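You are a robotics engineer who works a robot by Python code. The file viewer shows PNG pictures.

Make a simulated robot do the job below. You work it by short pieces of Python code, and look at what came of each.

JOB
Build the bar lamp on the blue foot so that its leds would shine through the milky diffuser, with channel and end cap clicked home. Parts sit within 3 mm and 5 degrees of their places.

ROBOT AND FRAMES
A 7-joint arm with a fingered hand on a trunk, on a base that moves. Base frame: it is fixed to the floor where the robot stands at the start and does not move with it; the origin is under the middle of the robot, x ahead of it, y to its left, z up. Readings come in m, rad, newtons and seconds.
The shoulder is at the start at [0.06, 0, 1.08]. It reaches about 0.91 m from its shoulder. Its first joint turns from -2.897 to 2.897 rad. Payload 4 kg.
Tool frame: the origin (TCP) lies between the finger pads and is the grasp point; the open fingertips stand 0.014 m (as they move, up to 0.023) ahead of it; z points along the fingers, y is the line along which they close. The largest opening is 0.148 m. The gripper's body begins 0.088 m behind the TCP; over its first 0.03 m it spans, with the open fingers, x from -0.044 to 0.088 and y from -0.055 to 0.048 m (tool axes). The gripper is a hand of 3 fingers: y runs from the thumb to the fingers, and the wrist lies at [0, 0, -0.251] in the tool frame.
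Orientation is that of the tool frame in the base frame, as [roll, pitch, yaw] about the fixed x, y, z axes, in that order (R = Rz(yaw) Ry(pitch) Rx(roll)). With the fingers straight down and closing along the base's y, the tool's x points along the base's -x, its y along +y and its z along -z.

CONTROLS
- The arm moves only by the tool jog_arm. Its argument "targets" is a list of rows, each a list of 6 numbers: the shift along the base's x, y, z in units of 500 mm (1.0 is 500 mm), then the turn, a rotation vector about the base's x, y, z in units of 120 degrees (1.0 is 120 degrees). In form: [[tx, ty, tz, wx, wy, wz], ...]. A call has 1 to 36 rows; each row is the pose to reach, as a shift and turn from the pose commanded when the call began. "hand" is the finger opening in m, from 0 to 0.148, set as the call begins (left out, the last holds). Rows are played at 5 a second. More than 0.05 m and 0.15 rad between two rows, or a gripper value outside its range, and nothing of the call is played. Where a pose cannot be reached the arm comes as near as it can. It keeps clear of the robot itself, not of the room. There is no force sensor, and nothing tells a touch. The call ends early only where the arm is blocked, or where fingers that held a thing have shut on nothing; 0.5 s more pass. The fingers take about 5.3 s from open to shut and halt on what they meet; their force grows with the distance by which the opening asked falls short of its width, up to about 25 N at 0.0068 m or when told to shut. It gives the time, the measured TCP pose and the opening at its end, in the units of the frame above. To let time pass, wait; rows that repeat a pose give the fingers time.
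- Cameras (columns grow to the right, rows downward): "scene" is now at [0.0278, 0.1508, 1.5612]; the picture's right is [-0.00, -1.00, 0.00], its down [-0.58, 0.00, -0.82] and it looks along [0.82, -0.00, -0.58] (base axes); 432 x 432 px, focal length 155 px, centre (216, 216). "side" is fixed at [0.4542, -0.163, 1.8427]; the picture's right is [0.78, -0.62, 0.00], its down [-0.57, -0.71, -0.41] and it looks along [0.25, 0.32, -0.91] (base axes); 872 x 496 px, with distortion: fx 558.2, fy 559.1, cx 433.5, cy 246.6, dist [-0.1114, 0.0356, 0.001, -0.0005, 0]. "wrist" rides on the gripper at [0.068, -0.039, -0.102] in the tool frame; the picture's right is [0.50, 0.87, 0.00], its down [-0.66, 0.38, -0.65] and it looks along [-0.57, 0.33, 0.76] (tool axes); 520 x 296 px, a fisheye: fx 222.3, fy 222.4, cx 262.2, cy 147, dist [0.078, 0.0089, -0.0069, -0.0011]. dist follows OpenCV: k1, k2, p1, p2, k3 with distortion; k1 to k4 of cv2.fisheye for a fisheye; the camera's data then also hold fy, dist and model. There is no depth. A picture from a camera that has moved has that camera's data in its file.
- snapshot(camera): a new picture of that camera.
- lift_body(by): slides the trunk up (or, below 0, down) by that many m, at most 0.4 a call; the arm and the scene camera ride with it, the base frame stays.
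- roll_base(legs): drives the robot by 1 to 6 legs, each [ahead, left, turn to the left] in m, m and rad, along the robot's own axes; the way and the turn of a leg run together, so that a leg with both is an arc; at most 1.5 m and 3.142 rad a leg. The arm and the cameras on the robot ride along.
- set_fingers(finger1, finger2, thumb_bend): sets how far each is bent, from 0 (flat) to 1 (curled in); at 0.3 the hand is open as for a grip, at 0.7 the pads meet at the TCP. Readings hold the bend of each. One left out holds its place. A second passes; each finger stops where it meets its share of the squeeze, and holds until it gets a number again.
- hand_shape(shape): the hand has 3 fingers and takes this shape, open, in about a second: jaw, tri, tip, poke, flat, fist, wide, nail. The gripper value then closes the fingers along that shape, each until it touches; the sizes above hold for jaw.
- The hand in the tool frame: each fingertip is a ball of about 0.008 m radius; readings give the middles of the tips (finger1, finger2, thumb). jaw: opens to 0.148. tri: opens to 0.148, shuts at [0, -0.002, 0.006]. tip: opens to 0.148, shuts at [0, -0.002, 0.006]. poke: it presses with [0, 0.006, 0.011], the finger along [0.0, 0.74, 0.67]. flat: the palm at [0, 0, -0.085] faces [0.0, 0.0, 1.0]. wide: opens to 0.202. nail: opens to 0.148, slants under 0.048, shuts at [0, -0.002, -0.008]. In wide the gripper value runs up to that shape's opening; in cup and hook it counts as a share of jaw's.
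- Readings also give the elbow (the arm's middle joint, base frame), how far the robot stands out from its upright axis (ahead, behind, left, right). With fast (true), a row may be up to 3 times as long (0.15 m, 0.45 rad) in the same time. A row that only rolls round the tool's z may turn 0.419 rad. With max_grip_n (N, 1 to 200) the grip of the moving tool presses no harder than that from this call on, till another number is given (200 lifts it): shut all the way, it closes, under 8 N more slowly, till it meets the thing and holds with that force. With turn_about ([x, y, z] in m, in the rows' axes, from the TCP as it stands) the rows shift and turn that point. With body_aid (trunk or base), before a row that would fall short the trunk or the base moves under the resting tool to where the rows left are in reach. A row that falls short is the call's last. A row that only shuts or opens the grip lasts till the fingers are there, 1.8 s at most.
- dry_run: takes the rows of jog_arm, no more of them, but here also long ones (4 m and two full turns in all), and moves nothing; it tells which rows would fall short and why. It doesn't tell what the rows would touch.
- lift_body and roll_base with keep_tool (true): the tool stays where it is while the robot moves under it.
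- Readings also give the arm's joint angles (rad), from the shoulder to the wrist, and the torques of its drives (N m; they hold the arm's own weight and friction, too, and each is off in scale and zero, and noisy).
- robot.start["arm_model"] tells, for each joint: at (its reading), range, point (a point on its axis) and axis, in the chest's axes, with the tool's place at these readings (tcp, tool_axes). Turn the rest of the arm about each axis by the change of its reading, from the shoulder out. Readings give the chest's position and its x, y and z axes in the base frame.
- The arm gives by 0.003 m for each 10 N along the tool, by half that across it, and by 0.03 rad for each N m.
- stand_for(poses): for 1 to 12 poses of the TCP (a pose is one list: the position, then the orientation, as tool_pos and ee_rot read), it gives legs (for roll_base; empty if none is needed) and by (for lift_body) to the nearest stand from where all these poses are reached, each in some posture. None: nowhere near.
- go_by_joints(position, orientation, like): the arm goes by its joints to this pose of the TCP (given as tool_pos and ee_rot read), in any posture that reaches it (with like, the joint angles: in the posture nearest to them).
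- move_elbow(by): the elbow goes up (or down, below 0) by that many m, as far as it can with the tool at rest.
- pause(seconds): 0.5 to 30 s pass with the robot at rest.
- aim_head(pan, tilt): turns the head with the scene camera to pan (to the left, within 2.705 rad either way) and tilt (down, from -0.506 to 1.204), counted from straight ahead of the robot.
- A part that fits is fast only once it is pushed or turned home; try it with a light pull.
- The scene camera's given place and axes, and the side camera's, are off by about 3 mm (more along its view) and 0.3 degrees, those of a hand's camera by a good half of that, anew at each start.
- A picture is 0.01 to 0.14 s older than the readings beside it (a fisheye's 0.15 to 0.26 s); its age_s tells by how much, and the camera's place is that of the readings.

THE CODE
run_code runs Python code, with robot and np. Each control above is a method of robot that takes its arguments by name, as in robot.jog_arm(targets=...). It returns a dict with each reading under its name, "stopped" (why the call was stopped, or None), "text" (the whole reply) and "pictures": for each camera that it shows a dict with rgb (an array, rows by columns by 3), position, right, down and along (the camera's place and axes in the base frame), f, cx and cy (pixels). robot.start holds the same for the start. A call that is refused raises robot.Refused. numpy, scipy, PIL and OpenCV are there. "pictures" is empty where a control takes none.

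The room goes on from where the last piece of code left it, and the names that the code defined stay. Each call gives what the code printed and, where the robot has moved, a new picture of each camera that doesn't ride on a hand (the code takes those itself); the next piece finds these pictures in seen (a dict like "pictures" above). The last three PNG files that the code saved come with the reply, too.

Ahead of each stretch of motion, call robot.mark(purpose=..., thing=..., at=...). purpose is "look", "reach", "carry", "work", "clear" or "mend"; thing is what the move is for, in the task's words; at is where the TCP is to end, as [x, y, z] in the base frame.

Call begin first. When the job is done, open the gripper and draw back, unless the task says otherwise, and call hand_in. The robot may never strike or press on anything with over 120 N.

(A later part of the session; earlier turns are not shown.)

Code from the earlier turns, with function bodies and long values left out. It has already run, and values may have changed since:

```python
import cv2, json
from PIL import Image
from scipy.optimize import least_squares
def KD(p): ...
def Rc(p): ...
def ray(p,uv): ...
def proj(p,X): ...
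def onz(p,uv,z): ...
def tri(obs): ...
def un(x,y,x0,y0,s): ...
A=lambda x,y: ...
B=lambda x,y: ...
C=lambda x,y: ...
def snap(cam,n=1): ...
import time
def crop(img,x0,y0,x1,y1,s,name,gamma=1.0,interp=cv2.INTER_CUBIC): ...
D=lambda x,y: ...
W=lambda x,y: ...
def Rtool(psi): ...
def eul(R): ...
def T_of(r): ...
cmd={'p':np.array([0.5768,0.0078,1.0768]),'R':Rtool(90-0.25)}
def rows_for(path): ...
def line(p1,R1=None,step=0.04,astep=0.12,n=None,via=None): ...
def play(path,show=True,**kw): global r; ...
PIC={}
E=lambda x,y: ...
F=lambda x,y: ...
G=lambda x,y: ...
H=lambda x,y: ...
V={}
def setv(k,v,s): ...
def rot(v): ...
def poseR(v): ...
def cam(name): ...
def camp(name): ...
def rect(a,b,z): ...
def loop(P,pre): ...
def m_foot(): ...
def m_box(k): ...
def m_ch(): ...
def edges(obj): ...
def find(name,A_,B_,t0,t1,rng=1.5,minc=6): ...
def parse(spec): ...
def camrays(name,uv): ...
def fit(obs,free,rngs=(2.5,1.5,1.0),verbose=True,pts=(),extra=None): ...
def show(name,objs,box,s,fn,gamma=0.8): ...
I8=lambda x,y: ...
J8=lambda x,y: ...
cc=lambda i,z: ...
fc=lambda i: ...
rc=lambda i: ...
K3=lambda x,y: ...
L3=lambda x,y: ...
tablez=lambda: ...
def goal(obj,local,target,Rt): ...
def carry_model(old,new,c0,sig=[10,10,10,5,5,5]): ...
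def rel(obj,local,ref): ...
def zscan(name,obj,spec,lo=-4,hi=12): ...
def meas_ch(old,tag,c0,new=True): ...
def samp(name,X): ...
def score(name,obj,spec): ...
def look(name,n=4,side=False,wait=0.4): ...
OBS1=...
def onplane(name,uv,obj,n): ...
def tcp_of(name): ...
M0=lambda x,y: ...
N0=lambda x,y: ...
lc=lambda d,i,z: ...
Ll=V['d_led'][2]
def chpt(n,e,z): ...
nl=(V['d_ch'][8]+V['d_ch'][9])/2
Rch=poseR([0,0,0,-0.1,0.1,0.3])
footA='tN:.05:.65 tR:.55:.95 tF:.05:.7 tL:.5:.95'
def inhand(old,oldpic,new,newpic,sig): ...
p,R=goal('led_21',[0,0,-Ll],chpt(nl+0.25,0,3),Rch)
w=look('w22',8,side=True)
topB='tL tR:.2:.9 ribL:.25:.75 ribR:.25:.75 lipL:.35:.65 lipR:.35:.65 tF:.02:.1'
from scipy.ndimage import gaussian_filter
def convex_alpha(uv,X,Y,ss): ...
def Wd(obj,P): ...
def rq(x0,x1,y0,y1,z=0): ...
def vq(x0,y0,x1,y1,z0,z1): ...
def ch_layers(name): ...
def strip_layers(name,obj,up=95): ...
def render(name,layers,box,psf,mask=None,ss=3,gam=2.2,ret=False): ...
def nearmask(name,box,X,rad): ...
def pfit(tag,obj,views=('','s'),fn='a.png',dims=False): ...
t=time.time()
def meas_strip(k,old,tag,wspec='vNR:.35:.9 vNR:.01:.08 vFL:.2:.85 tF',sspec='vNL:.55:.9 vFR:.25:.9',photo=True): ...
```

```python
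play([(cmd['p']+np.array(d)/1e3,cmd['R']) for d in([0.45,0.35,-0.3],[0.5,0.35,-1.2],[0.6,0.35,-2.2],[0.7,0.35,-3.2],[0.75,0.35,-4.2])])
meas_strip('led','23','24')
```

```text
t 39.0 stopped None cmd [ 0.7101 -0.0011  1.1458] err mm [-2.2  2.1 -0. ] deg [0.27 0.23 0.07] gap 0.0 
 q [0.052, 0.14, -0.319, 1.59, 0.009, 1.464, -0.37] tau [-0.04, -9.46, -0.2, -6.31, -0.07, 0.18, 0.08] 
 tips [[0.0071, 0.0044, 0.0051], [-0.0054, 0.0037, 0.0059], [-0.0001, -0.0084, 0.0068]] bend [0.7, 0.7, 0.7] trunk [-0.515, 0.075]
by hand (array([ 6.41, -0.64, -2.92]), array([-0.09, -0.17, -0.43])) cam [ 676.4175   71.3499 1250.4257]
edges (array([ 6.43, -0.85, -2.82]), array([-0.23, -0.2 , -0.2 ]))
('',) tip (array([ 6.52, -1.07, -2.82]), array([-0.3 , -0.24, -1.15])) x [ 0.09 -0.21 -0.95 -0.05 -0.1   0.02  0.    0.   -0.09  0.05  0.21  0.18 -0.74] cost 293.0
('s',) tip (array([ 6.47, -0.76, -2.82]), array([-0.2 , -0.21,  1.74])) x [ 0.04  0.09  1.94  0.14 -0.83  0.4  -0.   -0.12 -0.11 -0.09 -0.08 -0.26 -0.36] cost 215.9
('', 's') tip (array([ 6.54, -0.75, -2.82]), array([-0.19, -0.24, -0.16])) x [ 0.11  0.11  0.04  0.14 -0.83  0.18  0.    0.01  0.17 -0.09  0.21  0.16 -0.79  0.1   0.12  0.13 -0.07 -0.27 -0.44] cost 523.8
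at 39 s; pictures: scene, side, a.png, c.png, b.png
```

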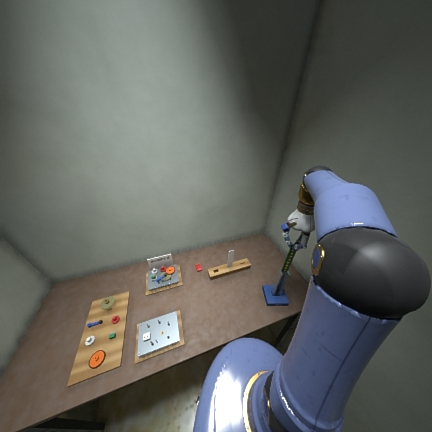

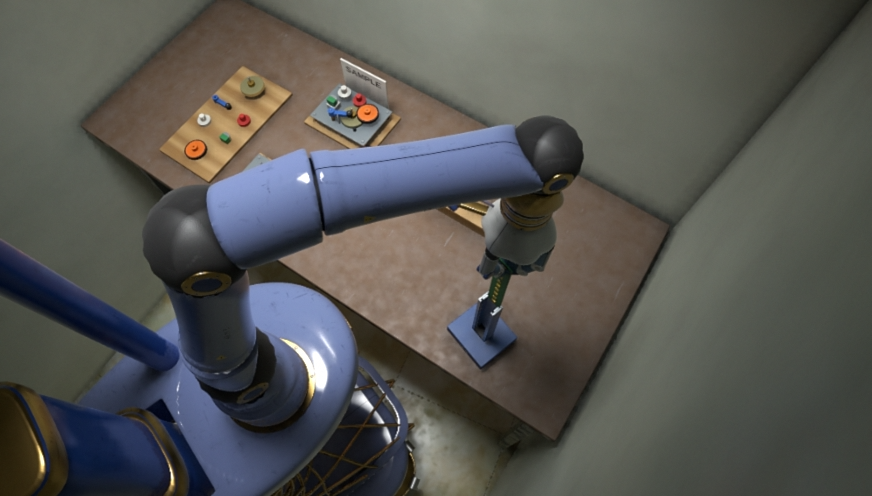

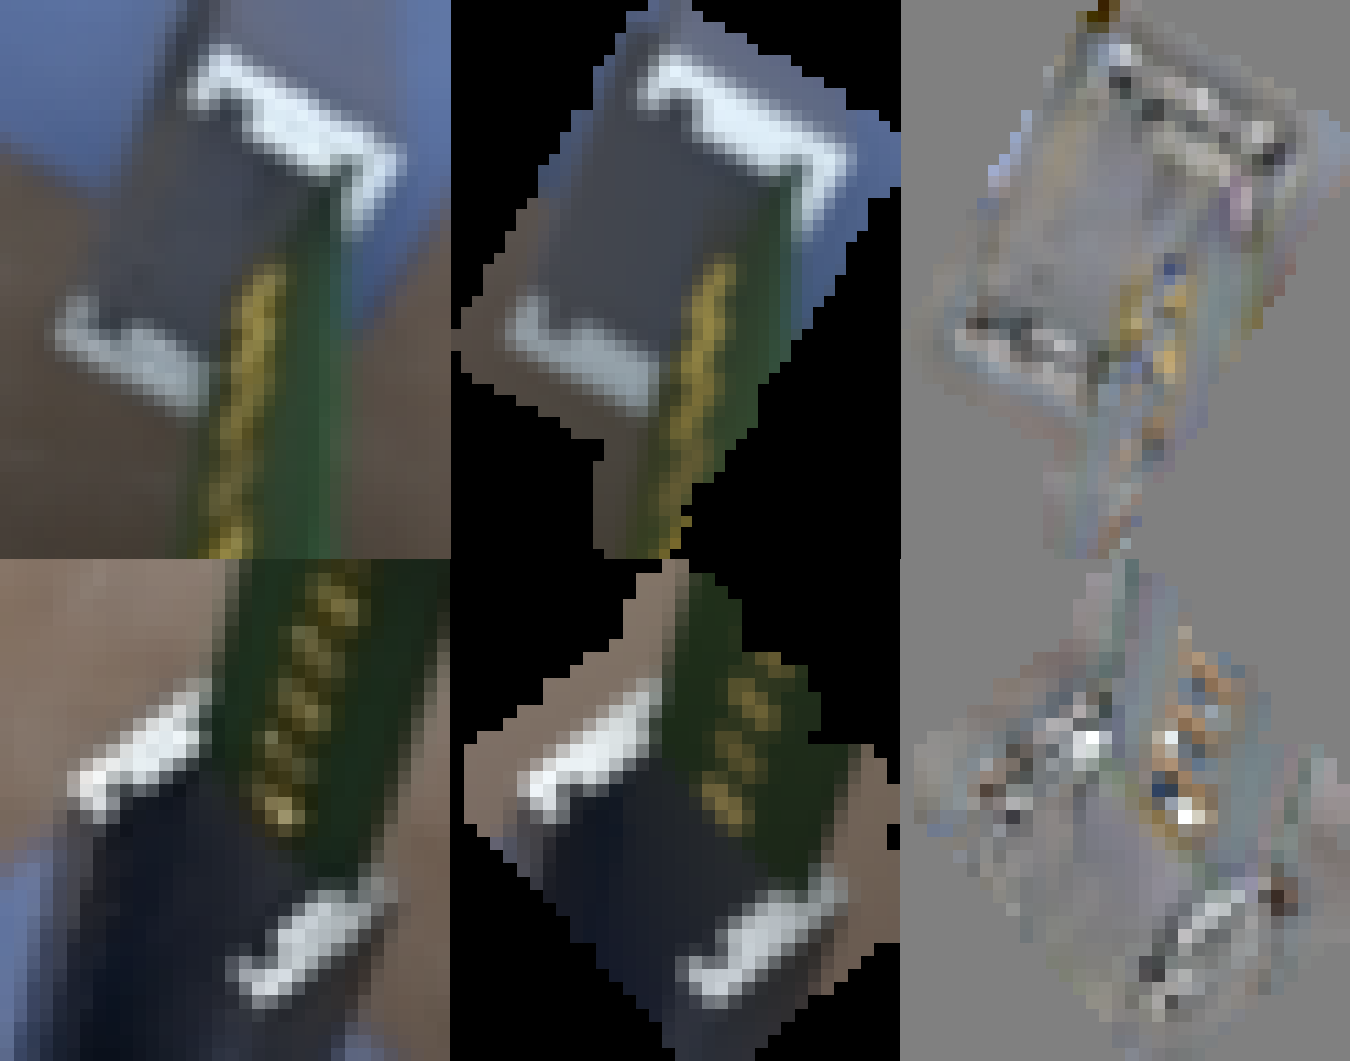

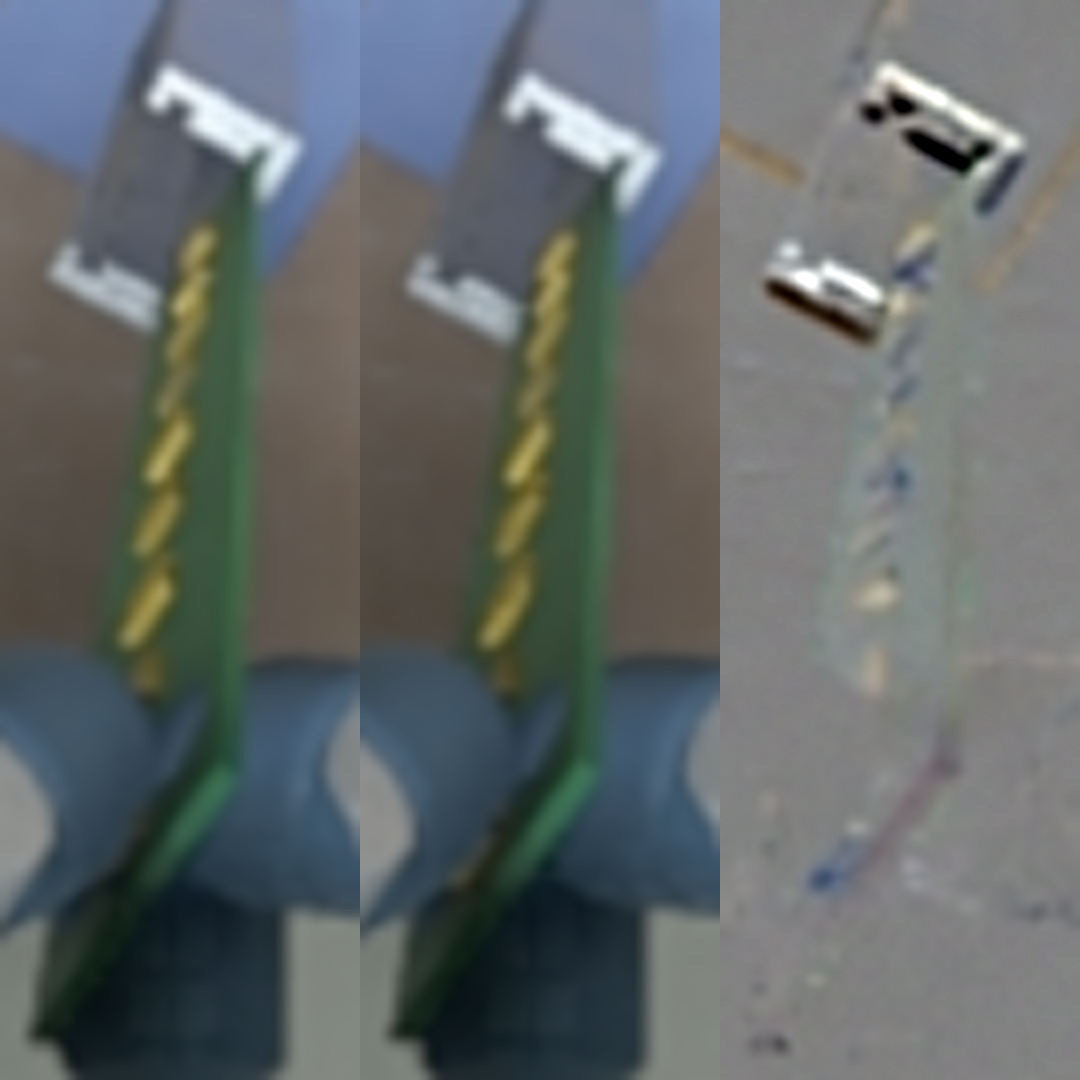

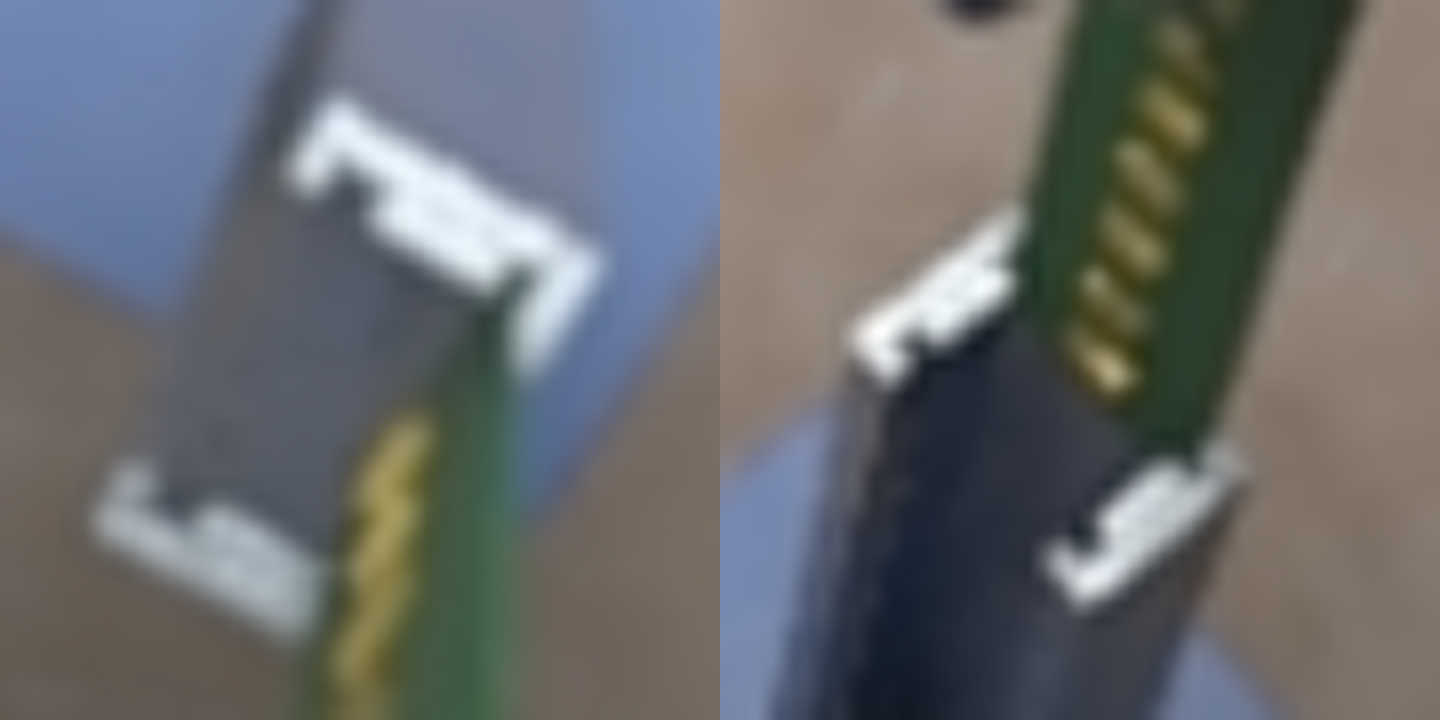

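```python
play([(cmd['p']+np.array(d)/1e3,cmd['R']) for d in([0.1,0.3,-2],[0.15,0.4,-5],[0.2,0.45,-9])])
meas_strip('led','24','25',photo=False)
```

```text
t 39.9 stopped None cmd [ 0.7103 -0.0006  1.1368] err mm [ 0.3 -0.3  0.7] deg [0.27 0.23 0.07] gap 0.0 
 q [0.052, 0.141, -0.319, 1.614, 0.01, 1.438, -0.368] tau [0.29, -9.55, -0.27, -6.15, -0.01, 0.16, 0.06] 
 tips [[0.0071, 0.0044, 0.0051], [-0.0054, 0.0037, 0.0059], [-0.0001, -0.0084, 0.0068]] bend [0.7, 0.7, 0.7] trunk [-0.515, 0.075]
by hand (array([  6.86,  -0.17, -10.34]), array([-0.22, -0.27, -0.25])) cam [ 676.5834   72.0015 1242.8844]
edges (array([  6.75,  -0.2 , -10.17]), array([-0.18, -0.21,  0.11]))
at 40 s; pictures: scene, side, c.png, b.png
```

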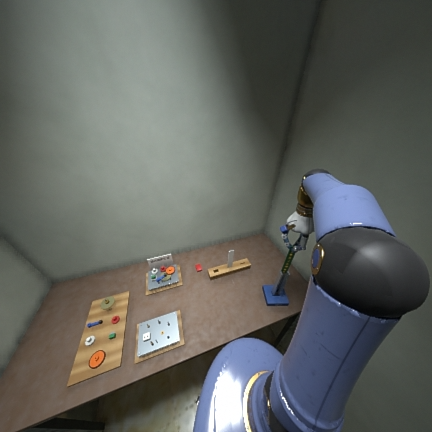

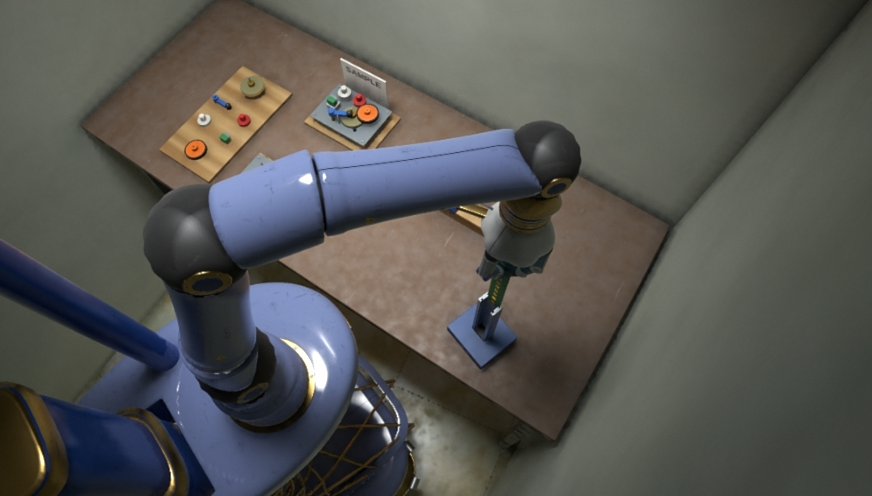

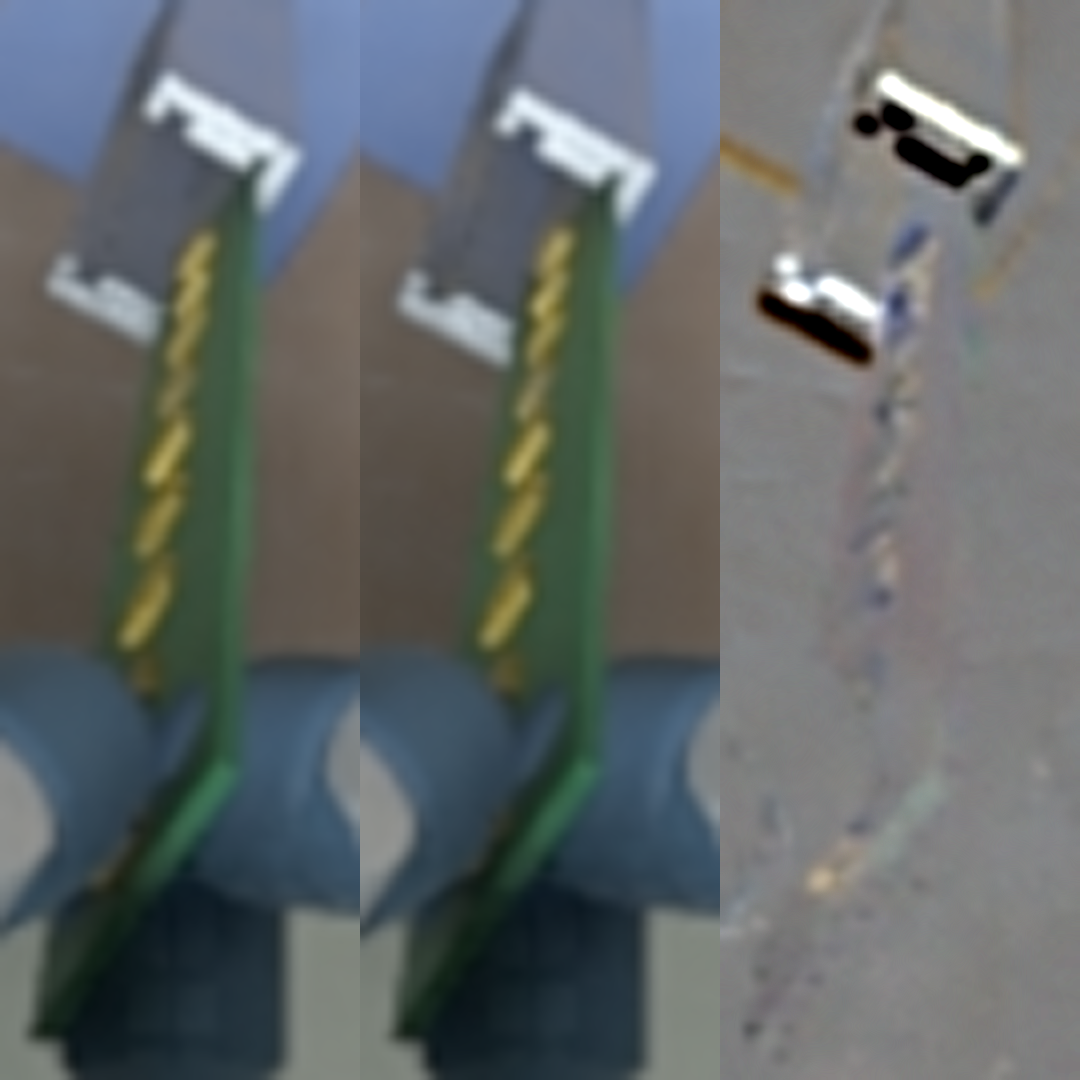

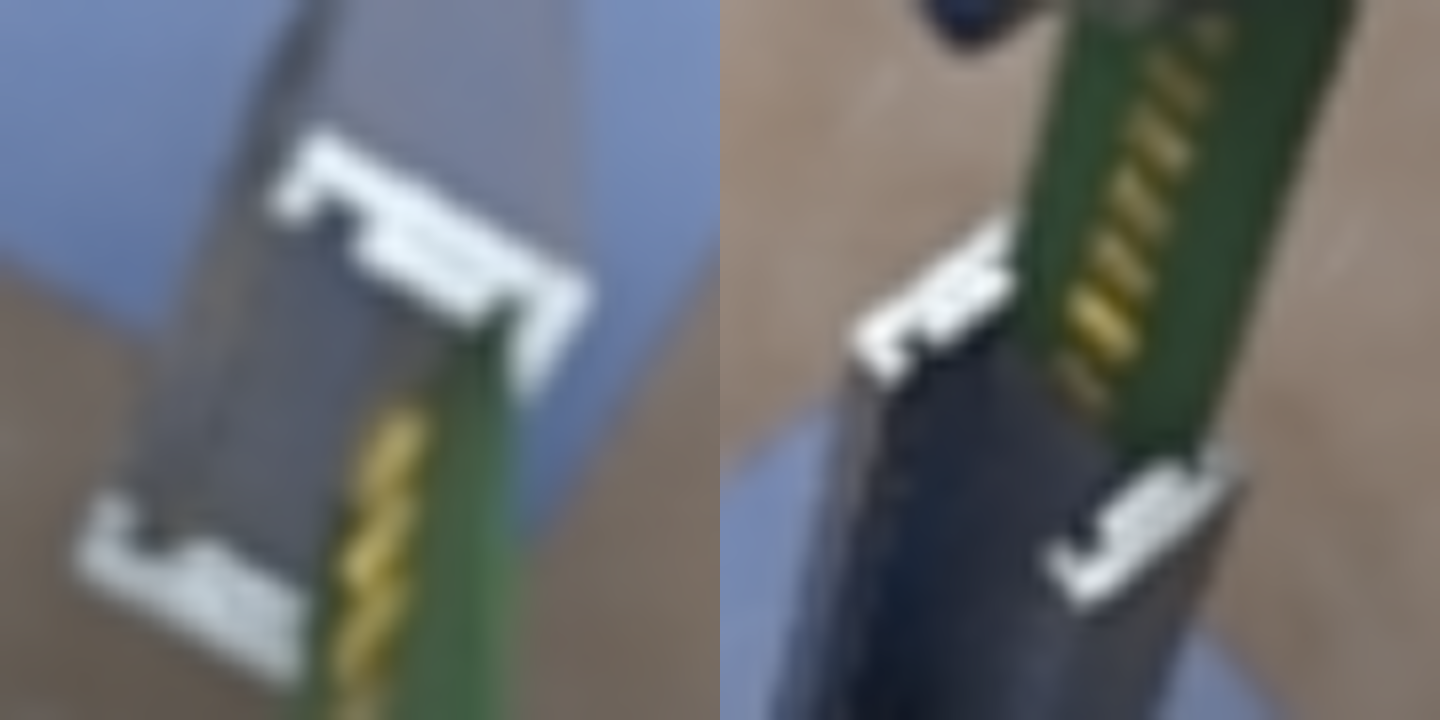

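```python
print(tcp_of('w25')-cmd['p']*1e3, rel('led_25',[0,0,0],'ch_F'))
play(line([0.7106,-0.0008,1.0115],step=0.012))
w=look('w26',6,side=True); crop(w['avg'],180,10,340,190,6,'a.png',0.8);
```

```text
[0.239  0.6544 3.7649] (array([  6.16,   0.29, 151.29]), array([-0.18, -0.21,  0.11]))
t 42.7 stopped None cmd [ 0.7106 -0.0008  1.0115] err mm [-0.7  0.3  0.4] deg [0.27 0.23 0.07] gap 0.0 
 q [0.07, 0.237, -0.307, 1.894, 0.042, 1.066, -0.391] tau [0.28, -10.79, -0.58, -5.49, -0.25, 0.16, 0.1] 
 tips [[0.0071, 0.0044, 0.0051], [-0.0054, 0.0037, 0.0059], [-0.0001, -0.0084, 0.0068]] bend [0.7, 0.7, 0.7] trunk [-0.515, 0.075]
at 43 s; pictures: scene, side, a.png
```

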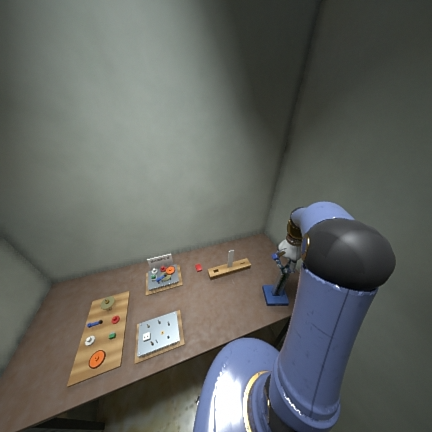

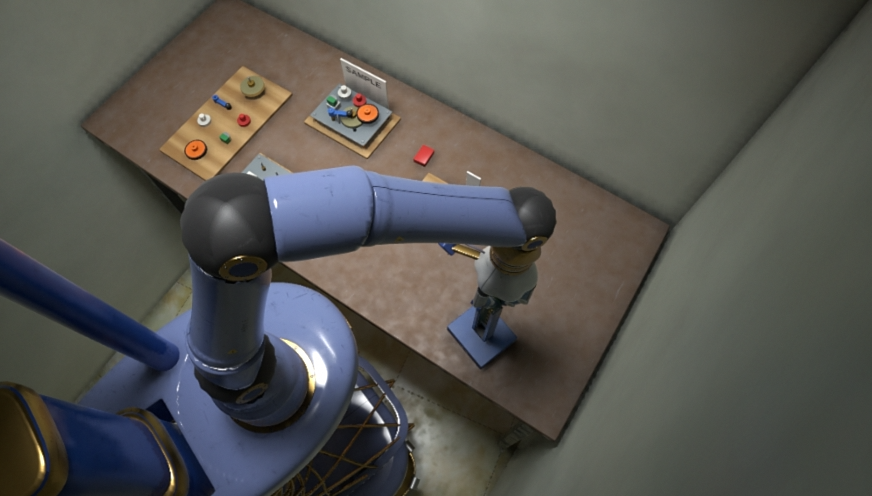

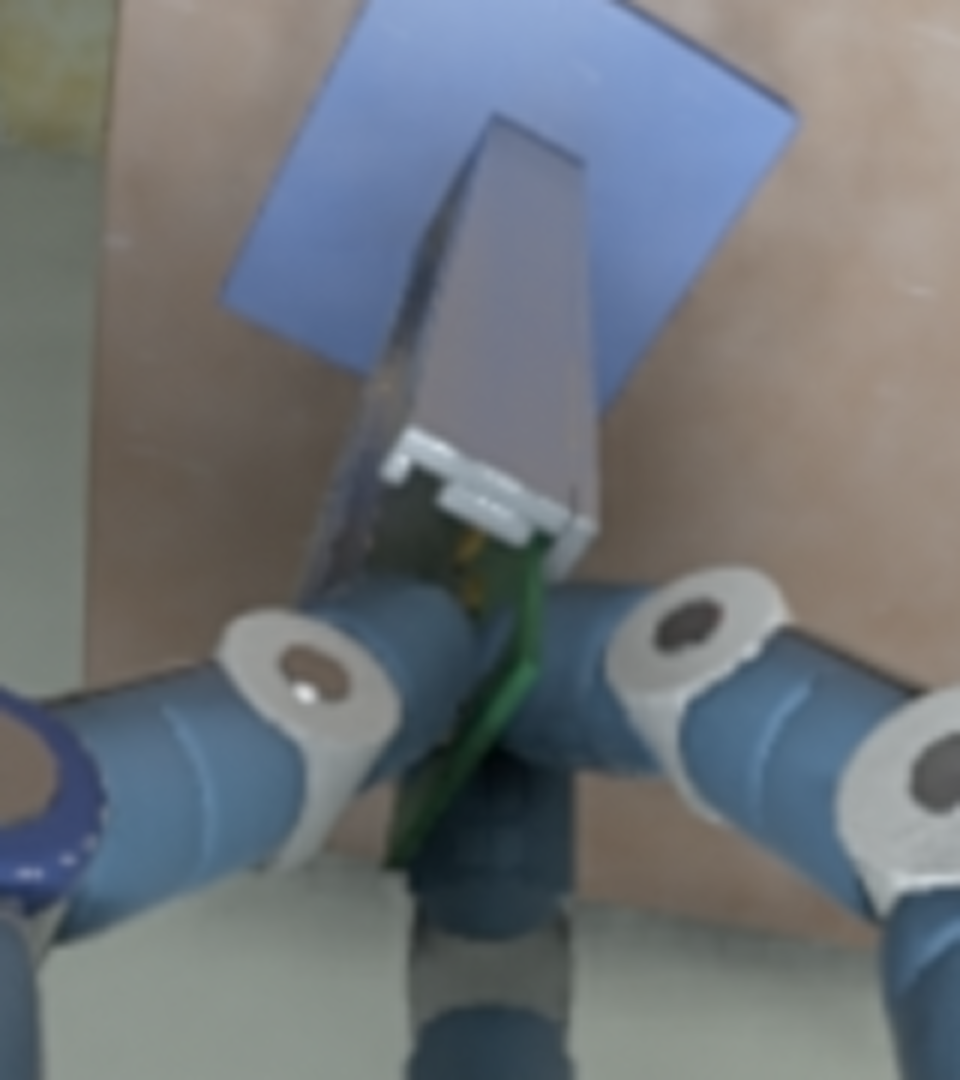

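```python
topC='tL ribL:.25:.75 lipL:.35:.65 d0L:.35:.65 d1L:.35:.65 tF:.02:.15 vFL:.05:.9 bL'
fit([('w26','foot','tN:.05:.6 tR:.65:.95 tF:.05:.6 tL:.6:.95'),('w26','ch_F',topC)],['c_w26'],rngs=(2,1),verbose=2); print(tcp_of('w26'))
robot.mark(purpose="clear",thing="led strip",at=[0.7106,-0.0008,1.0095])
play([(cmd['p']+[0,0,-0.002],cmd['R'])]*2,hand=0.04)
w=look('w27',6,side=True,wait=1.0); crop(w['avg'],200,10,320,160,7,'a.png',0.8);
```

```text
c_w26 [ 0.95  0.67 -0.22 -0.04 -0.19 -0.  ] +- [0.14 0.11 0.35 0.04 0.07 0.09]

  w26 foot: tN +0.20/0.13  tR -0.14/0.10  tF +0.29/0.16  tL +0.06/0.03  
  w26 ch_F: tL -0.17/0.16  ribL +0.30/0.07  lipL -0.16/0.02  d0L -0.09/0.07  d1L +0.16/0.07  tF +0.04/0.08  vFL +0.19/0.20  bL -0.51/0.07  
[ 710.4229   -0.9041 1013.3319]
t 43.6 stopped None cmd [ 0.7106 -0.0008  1.0095] err mm [-0.6  0.   0.1] deg [0.15 0.23 0.07] gap 0.0071 
 q [0.07, 0.239, -0.307, 1.894, 0.042, 1.063, -0.389] tau [0.01, -9.45, -0.3, -5.15, -0.01, 0.16, 0.08] 
 tips [[0.0083, 0.0051, 0.0053], [-0.0075, 0.0045, 0.0056], [0.0, -0.0132, 0.0073]] bend [0.69, 0.7, 0.68] trunk [-0.515, 0.075]
at 44 s; pictures: scene, side, a.png
```

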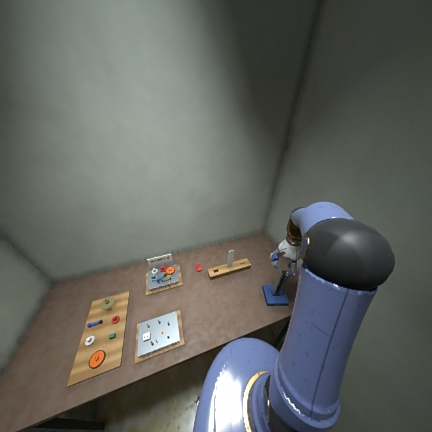

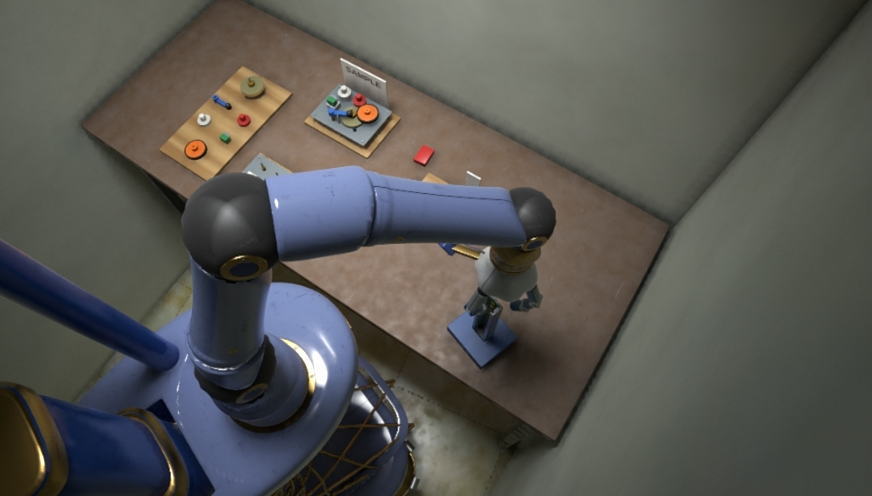

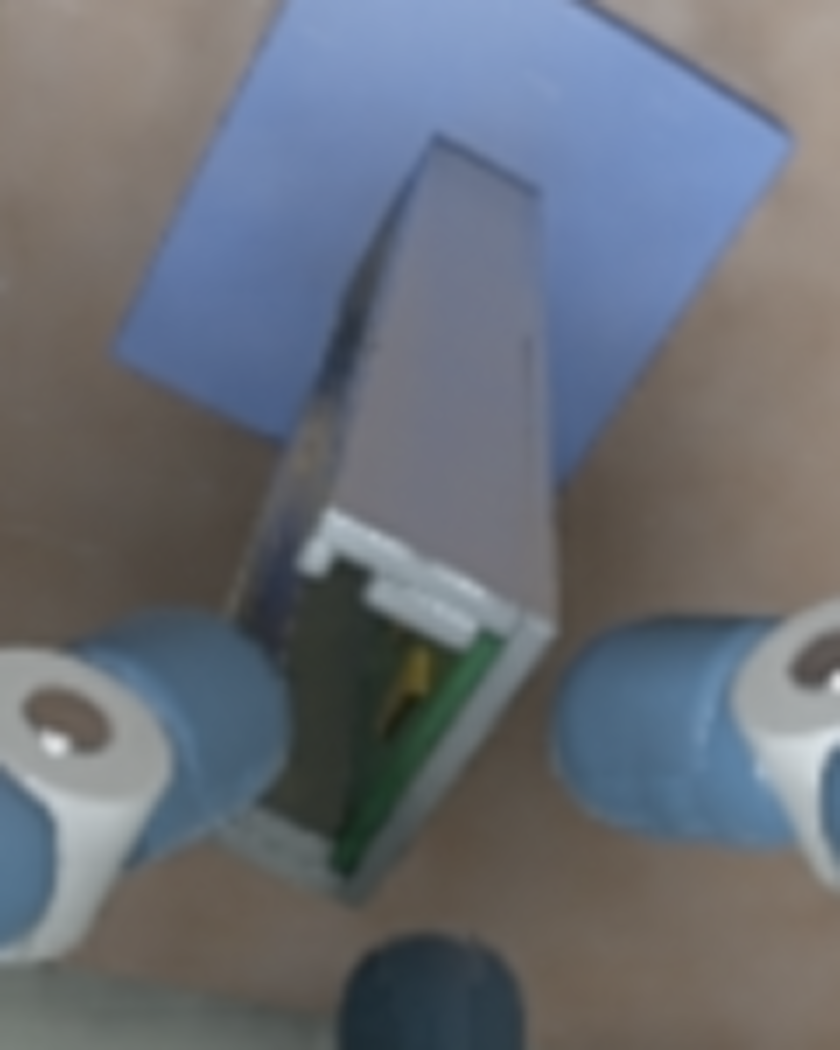

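```python
robot.mark(purpose="reach",thing="diffuser",at=[0.8455,0.2102,0.967])
play(line([0.8455,0.2102,0.992],Rtool(18),via=[[0.715,0.005,1.05],[0.8455,0.2102,1.05]],step=0.035))
w=look('w28',6,side=True)
crop(w['avg'],0,0,520,296,3,'b.png',0.8); crop(PIC['w28s']['avg'],455,285,525,355,14,'c.png',0.8);
fit([('w28','rack','tN:.03:.3 tN:.6:.85 tF:.15:.45'),('w28','foot','tF tL:.7:.95')],['c_w28'],rngs=(2,1),verbose=2)
show('w28',[('dif_0',''),('rack','tN tR tF')],(210,0,335,135),8,'a.png')
```

```text
t 46.4 stopped None cmd [0.8455 0.2102 0.992 ] err mm [-1.9  0.3  0. ] deg [-0.12 -0.   -0.11] gap 0.0394 
 q [-0.244, 0.536, -0.138, 1.494, 0.077, 1.117, -0.225] tau [0.29, -15.28, -0.26, -5.64, 0.05, 0.05, 0.04] 
 tips [[0.0243, 0.0139, 0.0064], [-0.0253, 0.0144, 0.0066], [-0.0004, -0.0279, 0.0058]] bend [0.59, 0.59, 0.59] trunk [-0.515, 0.075]
c_w28 [ 0.34 -0.21  0.74  0.01  0.03  0.08] +- [0.56 0.56 0.61 0.12 0.08 0.08]

  w28 rack: tN +0.03/0.11  tN -0.04/0.04  tF -0.00/0.06  
  w28 foot: tF -0.00/0.08  tL +0.00/0.05
at 46 s; pictures: scene, side, b.png, c.png, a.png
```

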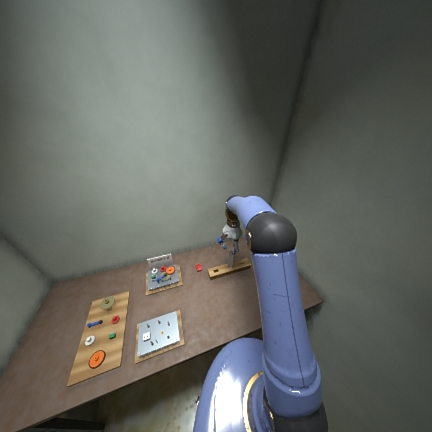

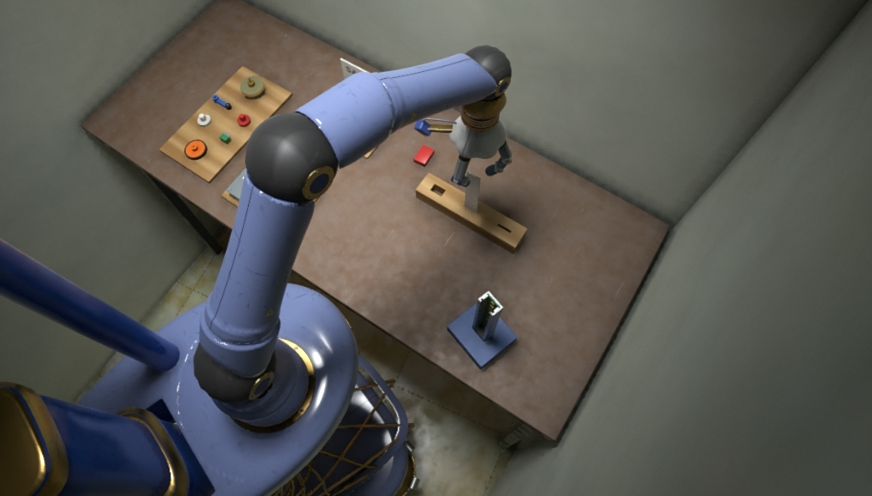

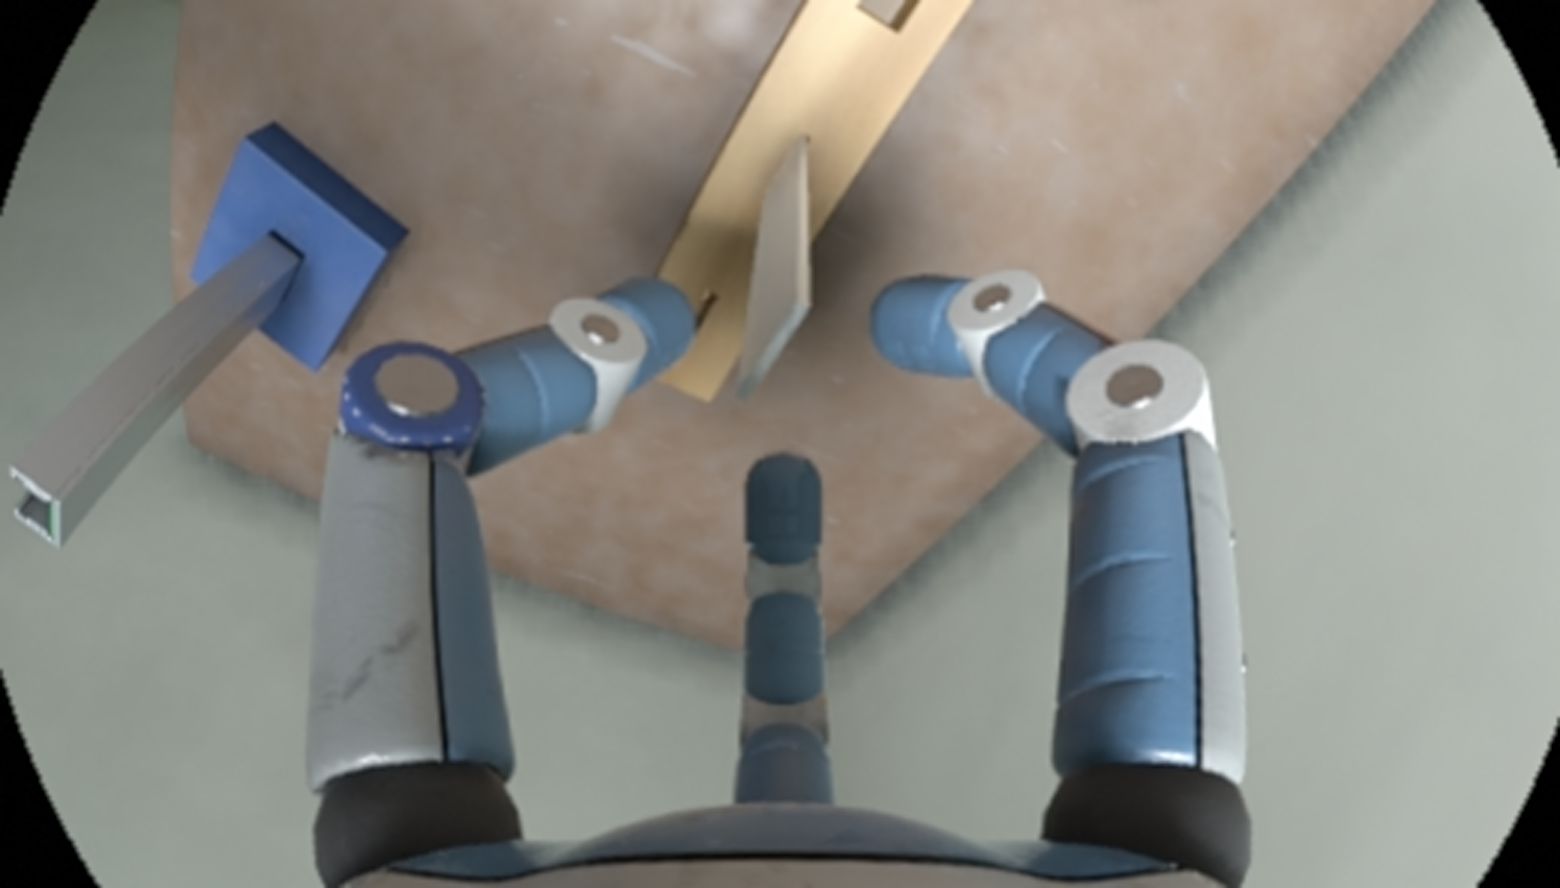

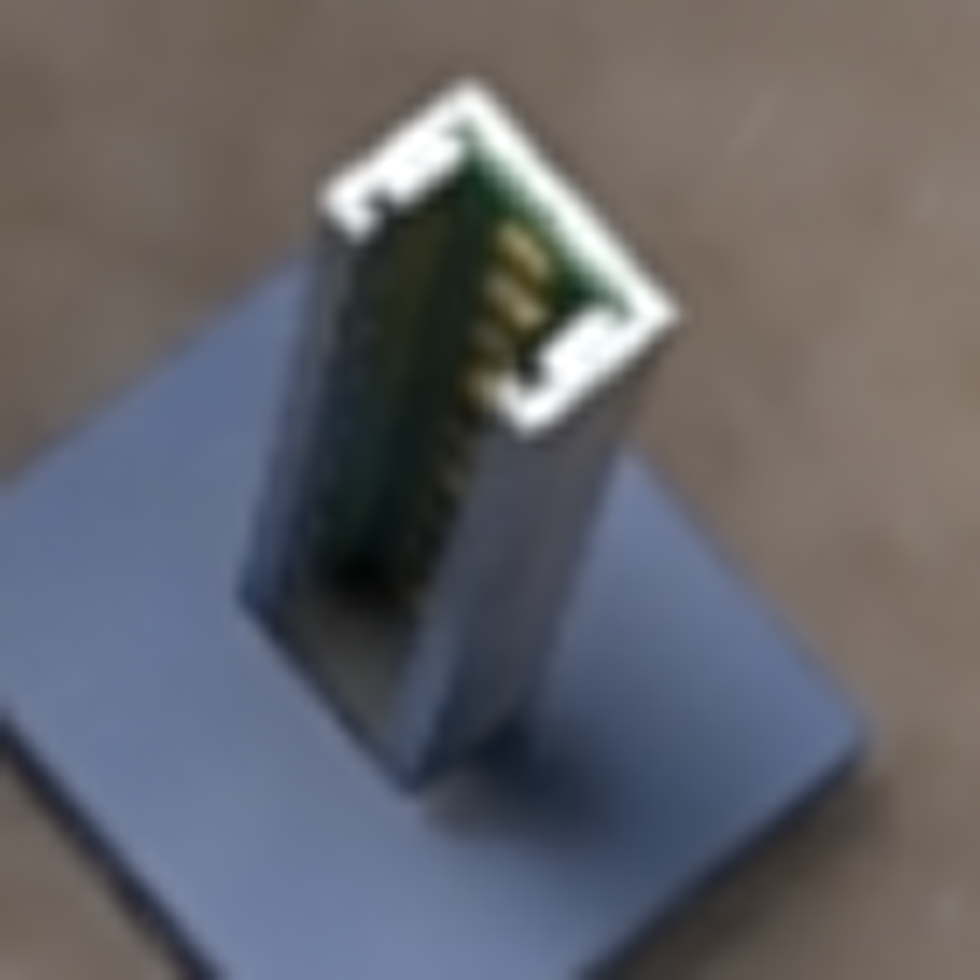

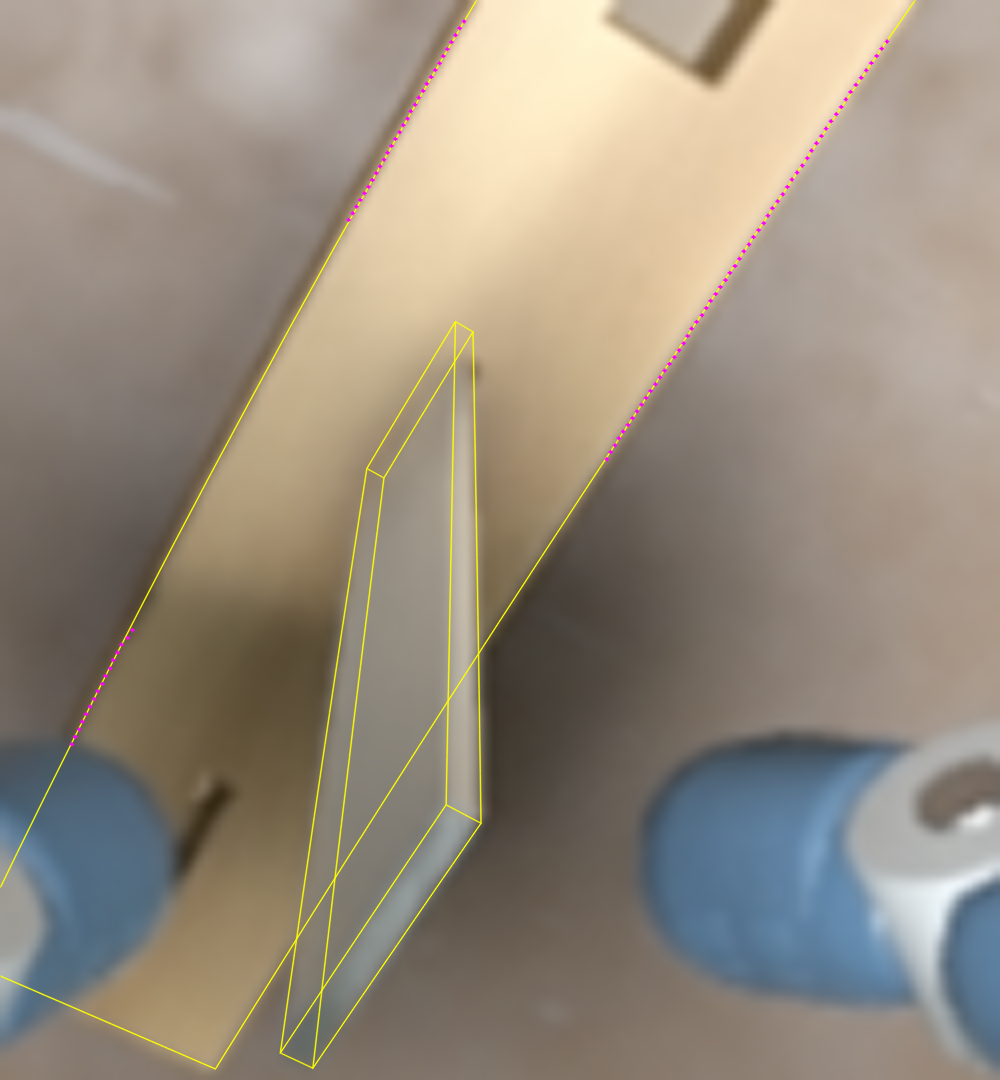

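```python
O28=[o for o in OBS1 if o[1]=='dif_0']+[('w28','rack','tN:.03:.3 tN:.6:.85 tF:.15:.45 tR:.05:.5 tF:.9:.98'),('w28','foot','tF tL tN'),('w28','dif_0','vNR:.05:.75 vFL:.03:.6 tF vNL:.05:.5')]
fit(O28,['c_w28','dif_0','d_dif'],rngs=(1.5,1),verbose=2)
off=tcp_of('w28')-cmd['p']*1e3; g=Wd('dif_0',[2.4,0,-9]); g[2]+=6; print(off,g)
tgt=(g-off*[1,1,0])/1e3; print(tgt)
if np.linalg.norm(tgt-[0.8455,0.2102,0.966])<0.004:
    play(line(tgt,Rtool(18),step=0.012),hand=0.024)
    play(line(cmd['p'],n=1),hand=0.0,max_grip_n=12)
    w=look('w29',4,wait=1.0); crop(w['avg'],170,20,350,190,6,'a.png',0.8);
```

```text
c_w28 [0.22 0.25 0.42 0.16 0.11 0.05] +- [0.23 0.34 0.36 0.07 0.06 0.04]
dif_0 [842.68 209.06 969.69   0.74  -1.44  17.78] +- [0.09 0.1  0.19 0.09 0.1  0.25]
d_dif [  1.54  14.01 160.  ] +- [0.03 0.08 0.01]

  sd0 dif_0: vNL -0.10/0.28  vFR +0.50/0.40  tF -0.24/0.04  tN -0.15/0.04  
  w1 dif_0: vFR +0.10/0.39  vNL -0.04/0.21  tF +0.08/0.16  tN +0.66/0.16  
  w2 dif_0: vNR -0.05/0.15  tF +0.13/0.07  tN +0.04/0.04  
  w3 dif_0: vNR +0.08/0.19  vFL +0.07/0.18  
  w17 dif_0: tF -0.09/0.08  tN -0.14/0.07  vFR +0.04/0.26  tR -0.19/0.00  
  w28 rack: tN +0.00/0.11  tN -0.18/0.04  tF +0.04/0.07  tR -0.32/0.16  tF -0.03/0.06  
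  w28 foot: tF +0.00/0.08  tL -0.14/0.05  tN +0.04/0.07  
  w28 dif_0: vNR +0.04/0.23  vFL -0.21/0.14  tF -0.02/0.21  vNL +0.27/0.23  
[-1.2005  1.0313 -1.364 ] [845.1911 209.913  966.7597]
[0.8464 0.2089 0.9668]
t 47.6 stopped None cmd [0.8464 0.2089 0.9668] err mm [-1.3  1.4 -1. ] deg [-0.12 -0.   -0.11] gap 0.0231 
 q [-0.239, 0.567, -0.134, 1.522, 0.08, 1.058, -0.23] tau [-0.12, -15.56, -0.43, -5.64, -0.01, 0.1, 0.09] 
 tips [[0.0124, 0.0065, 0.0032], [-0.0116, 0.0072, 0.0028], [-0.0003, -0.0158, 0.0044]] bend [0.68, 0.68, 0.64] trunk [-0.515, 0.075]
t 49.3 stopped None cmd [0.8464 0.2089 0.9668] err mm [-1.3  1.4 -0.9] deg [-0.08 -0.12 -0.11] gap 0.0031 
 q [-0.239, 0.567, -0.134, 1.522, 0.08, 1.058, -0.23] tau [-0.08, -15.21, -0.37, -5.88, -0.02, 0.12, 0.09] 
 tips [[0.006, 0.0047, 0.0047], [-0.0059, 0.0041, 0.0043], [-0.0004, -0.0092, 0.0047]] bend [0.71, 0.7, 0.69] trunk [-0.515, 0.075]
at 49 s; pictures: scene, side, a.png
```

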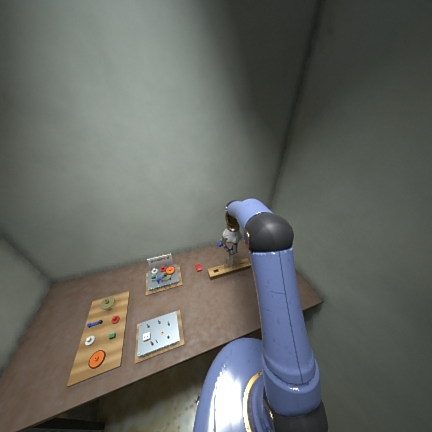

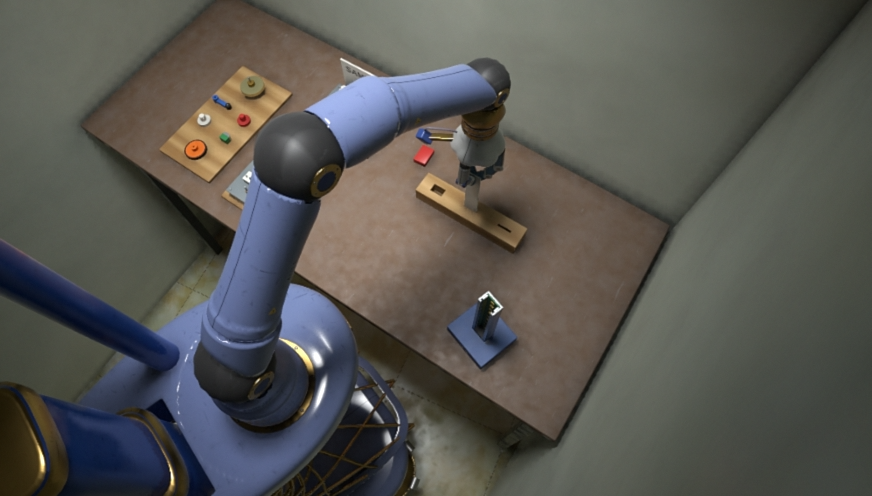

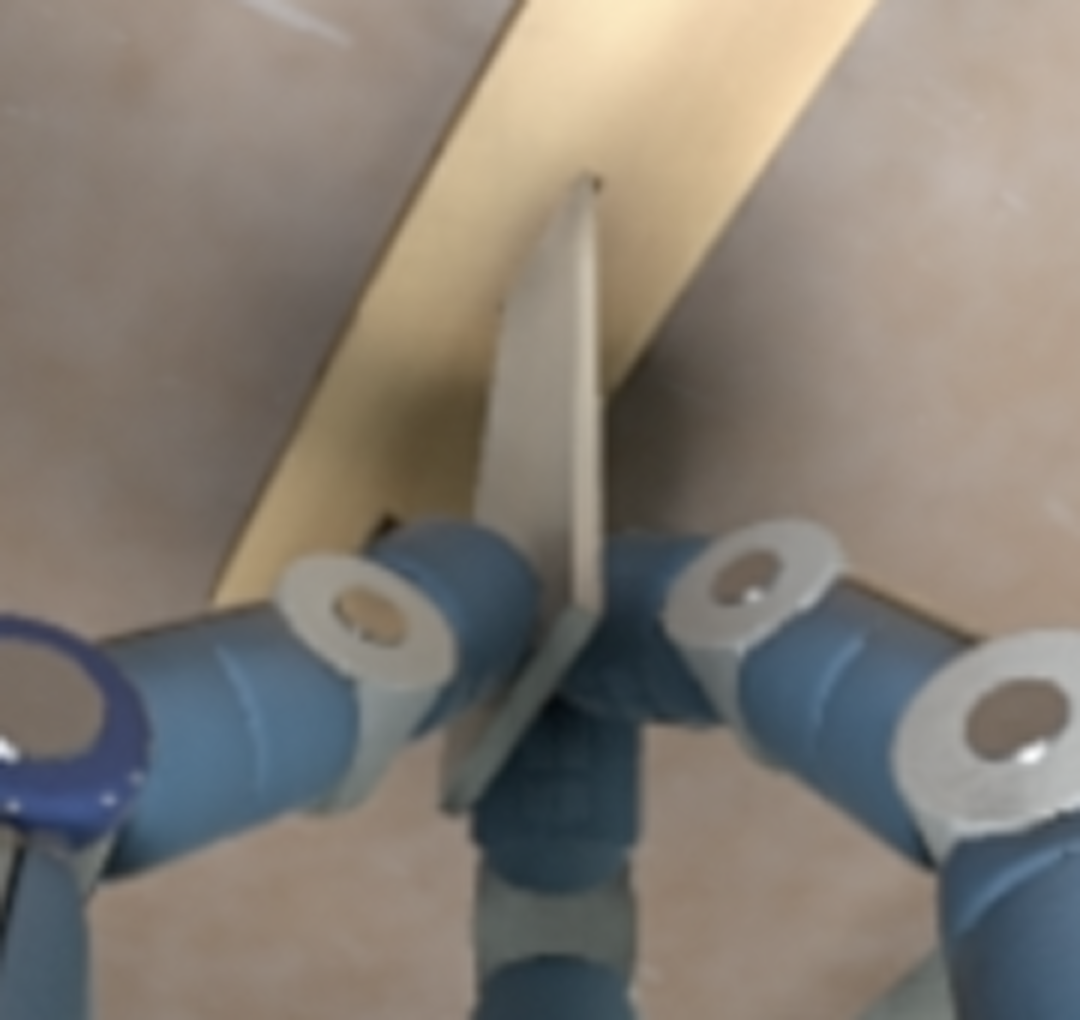

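```python
robot.mark(purpose="carry",thing="diffuser",at=[0.697,0.0,1.16])
p0=cmd['p'].copy()
play(line([0.832,0.195,1.05],Rtool(15.5),via=[p0+[0,0,0.055],p0+[0,0,0.065]],step=0.014))
w=look('w30',8,side=True); crop(w['avg'],225,30,300,165,8,'a.png',0.8); crop(PIC['w30s']['avg'],440,135,510,230,11,'b.png',0.8);
```

```text
t 51.3 stopped None cmd [0.832 0.195 1.05 ] err mm [ 0.1  0.7 -1.5] deg [-0.12  0.    0.04] gap 0.0024 
 q [-0.227, 0.443, -0.15, 1.454, 0.066, 1.248, -0.206] tau [-0.03, -13.57, -0.2, -6.37, -0.02, 0.21, 0.1] 
 tips [[0.0057, 0.0035, 0.0051], [-0.0073, 0.0044, 0.0053], [0.0007, -0.0098, 0.0066]] bend [0.71, 0.71, 0.69] trunk [-0.515, 0.075]
at 51 s; pictures: scene, side, a.png, b.png
```

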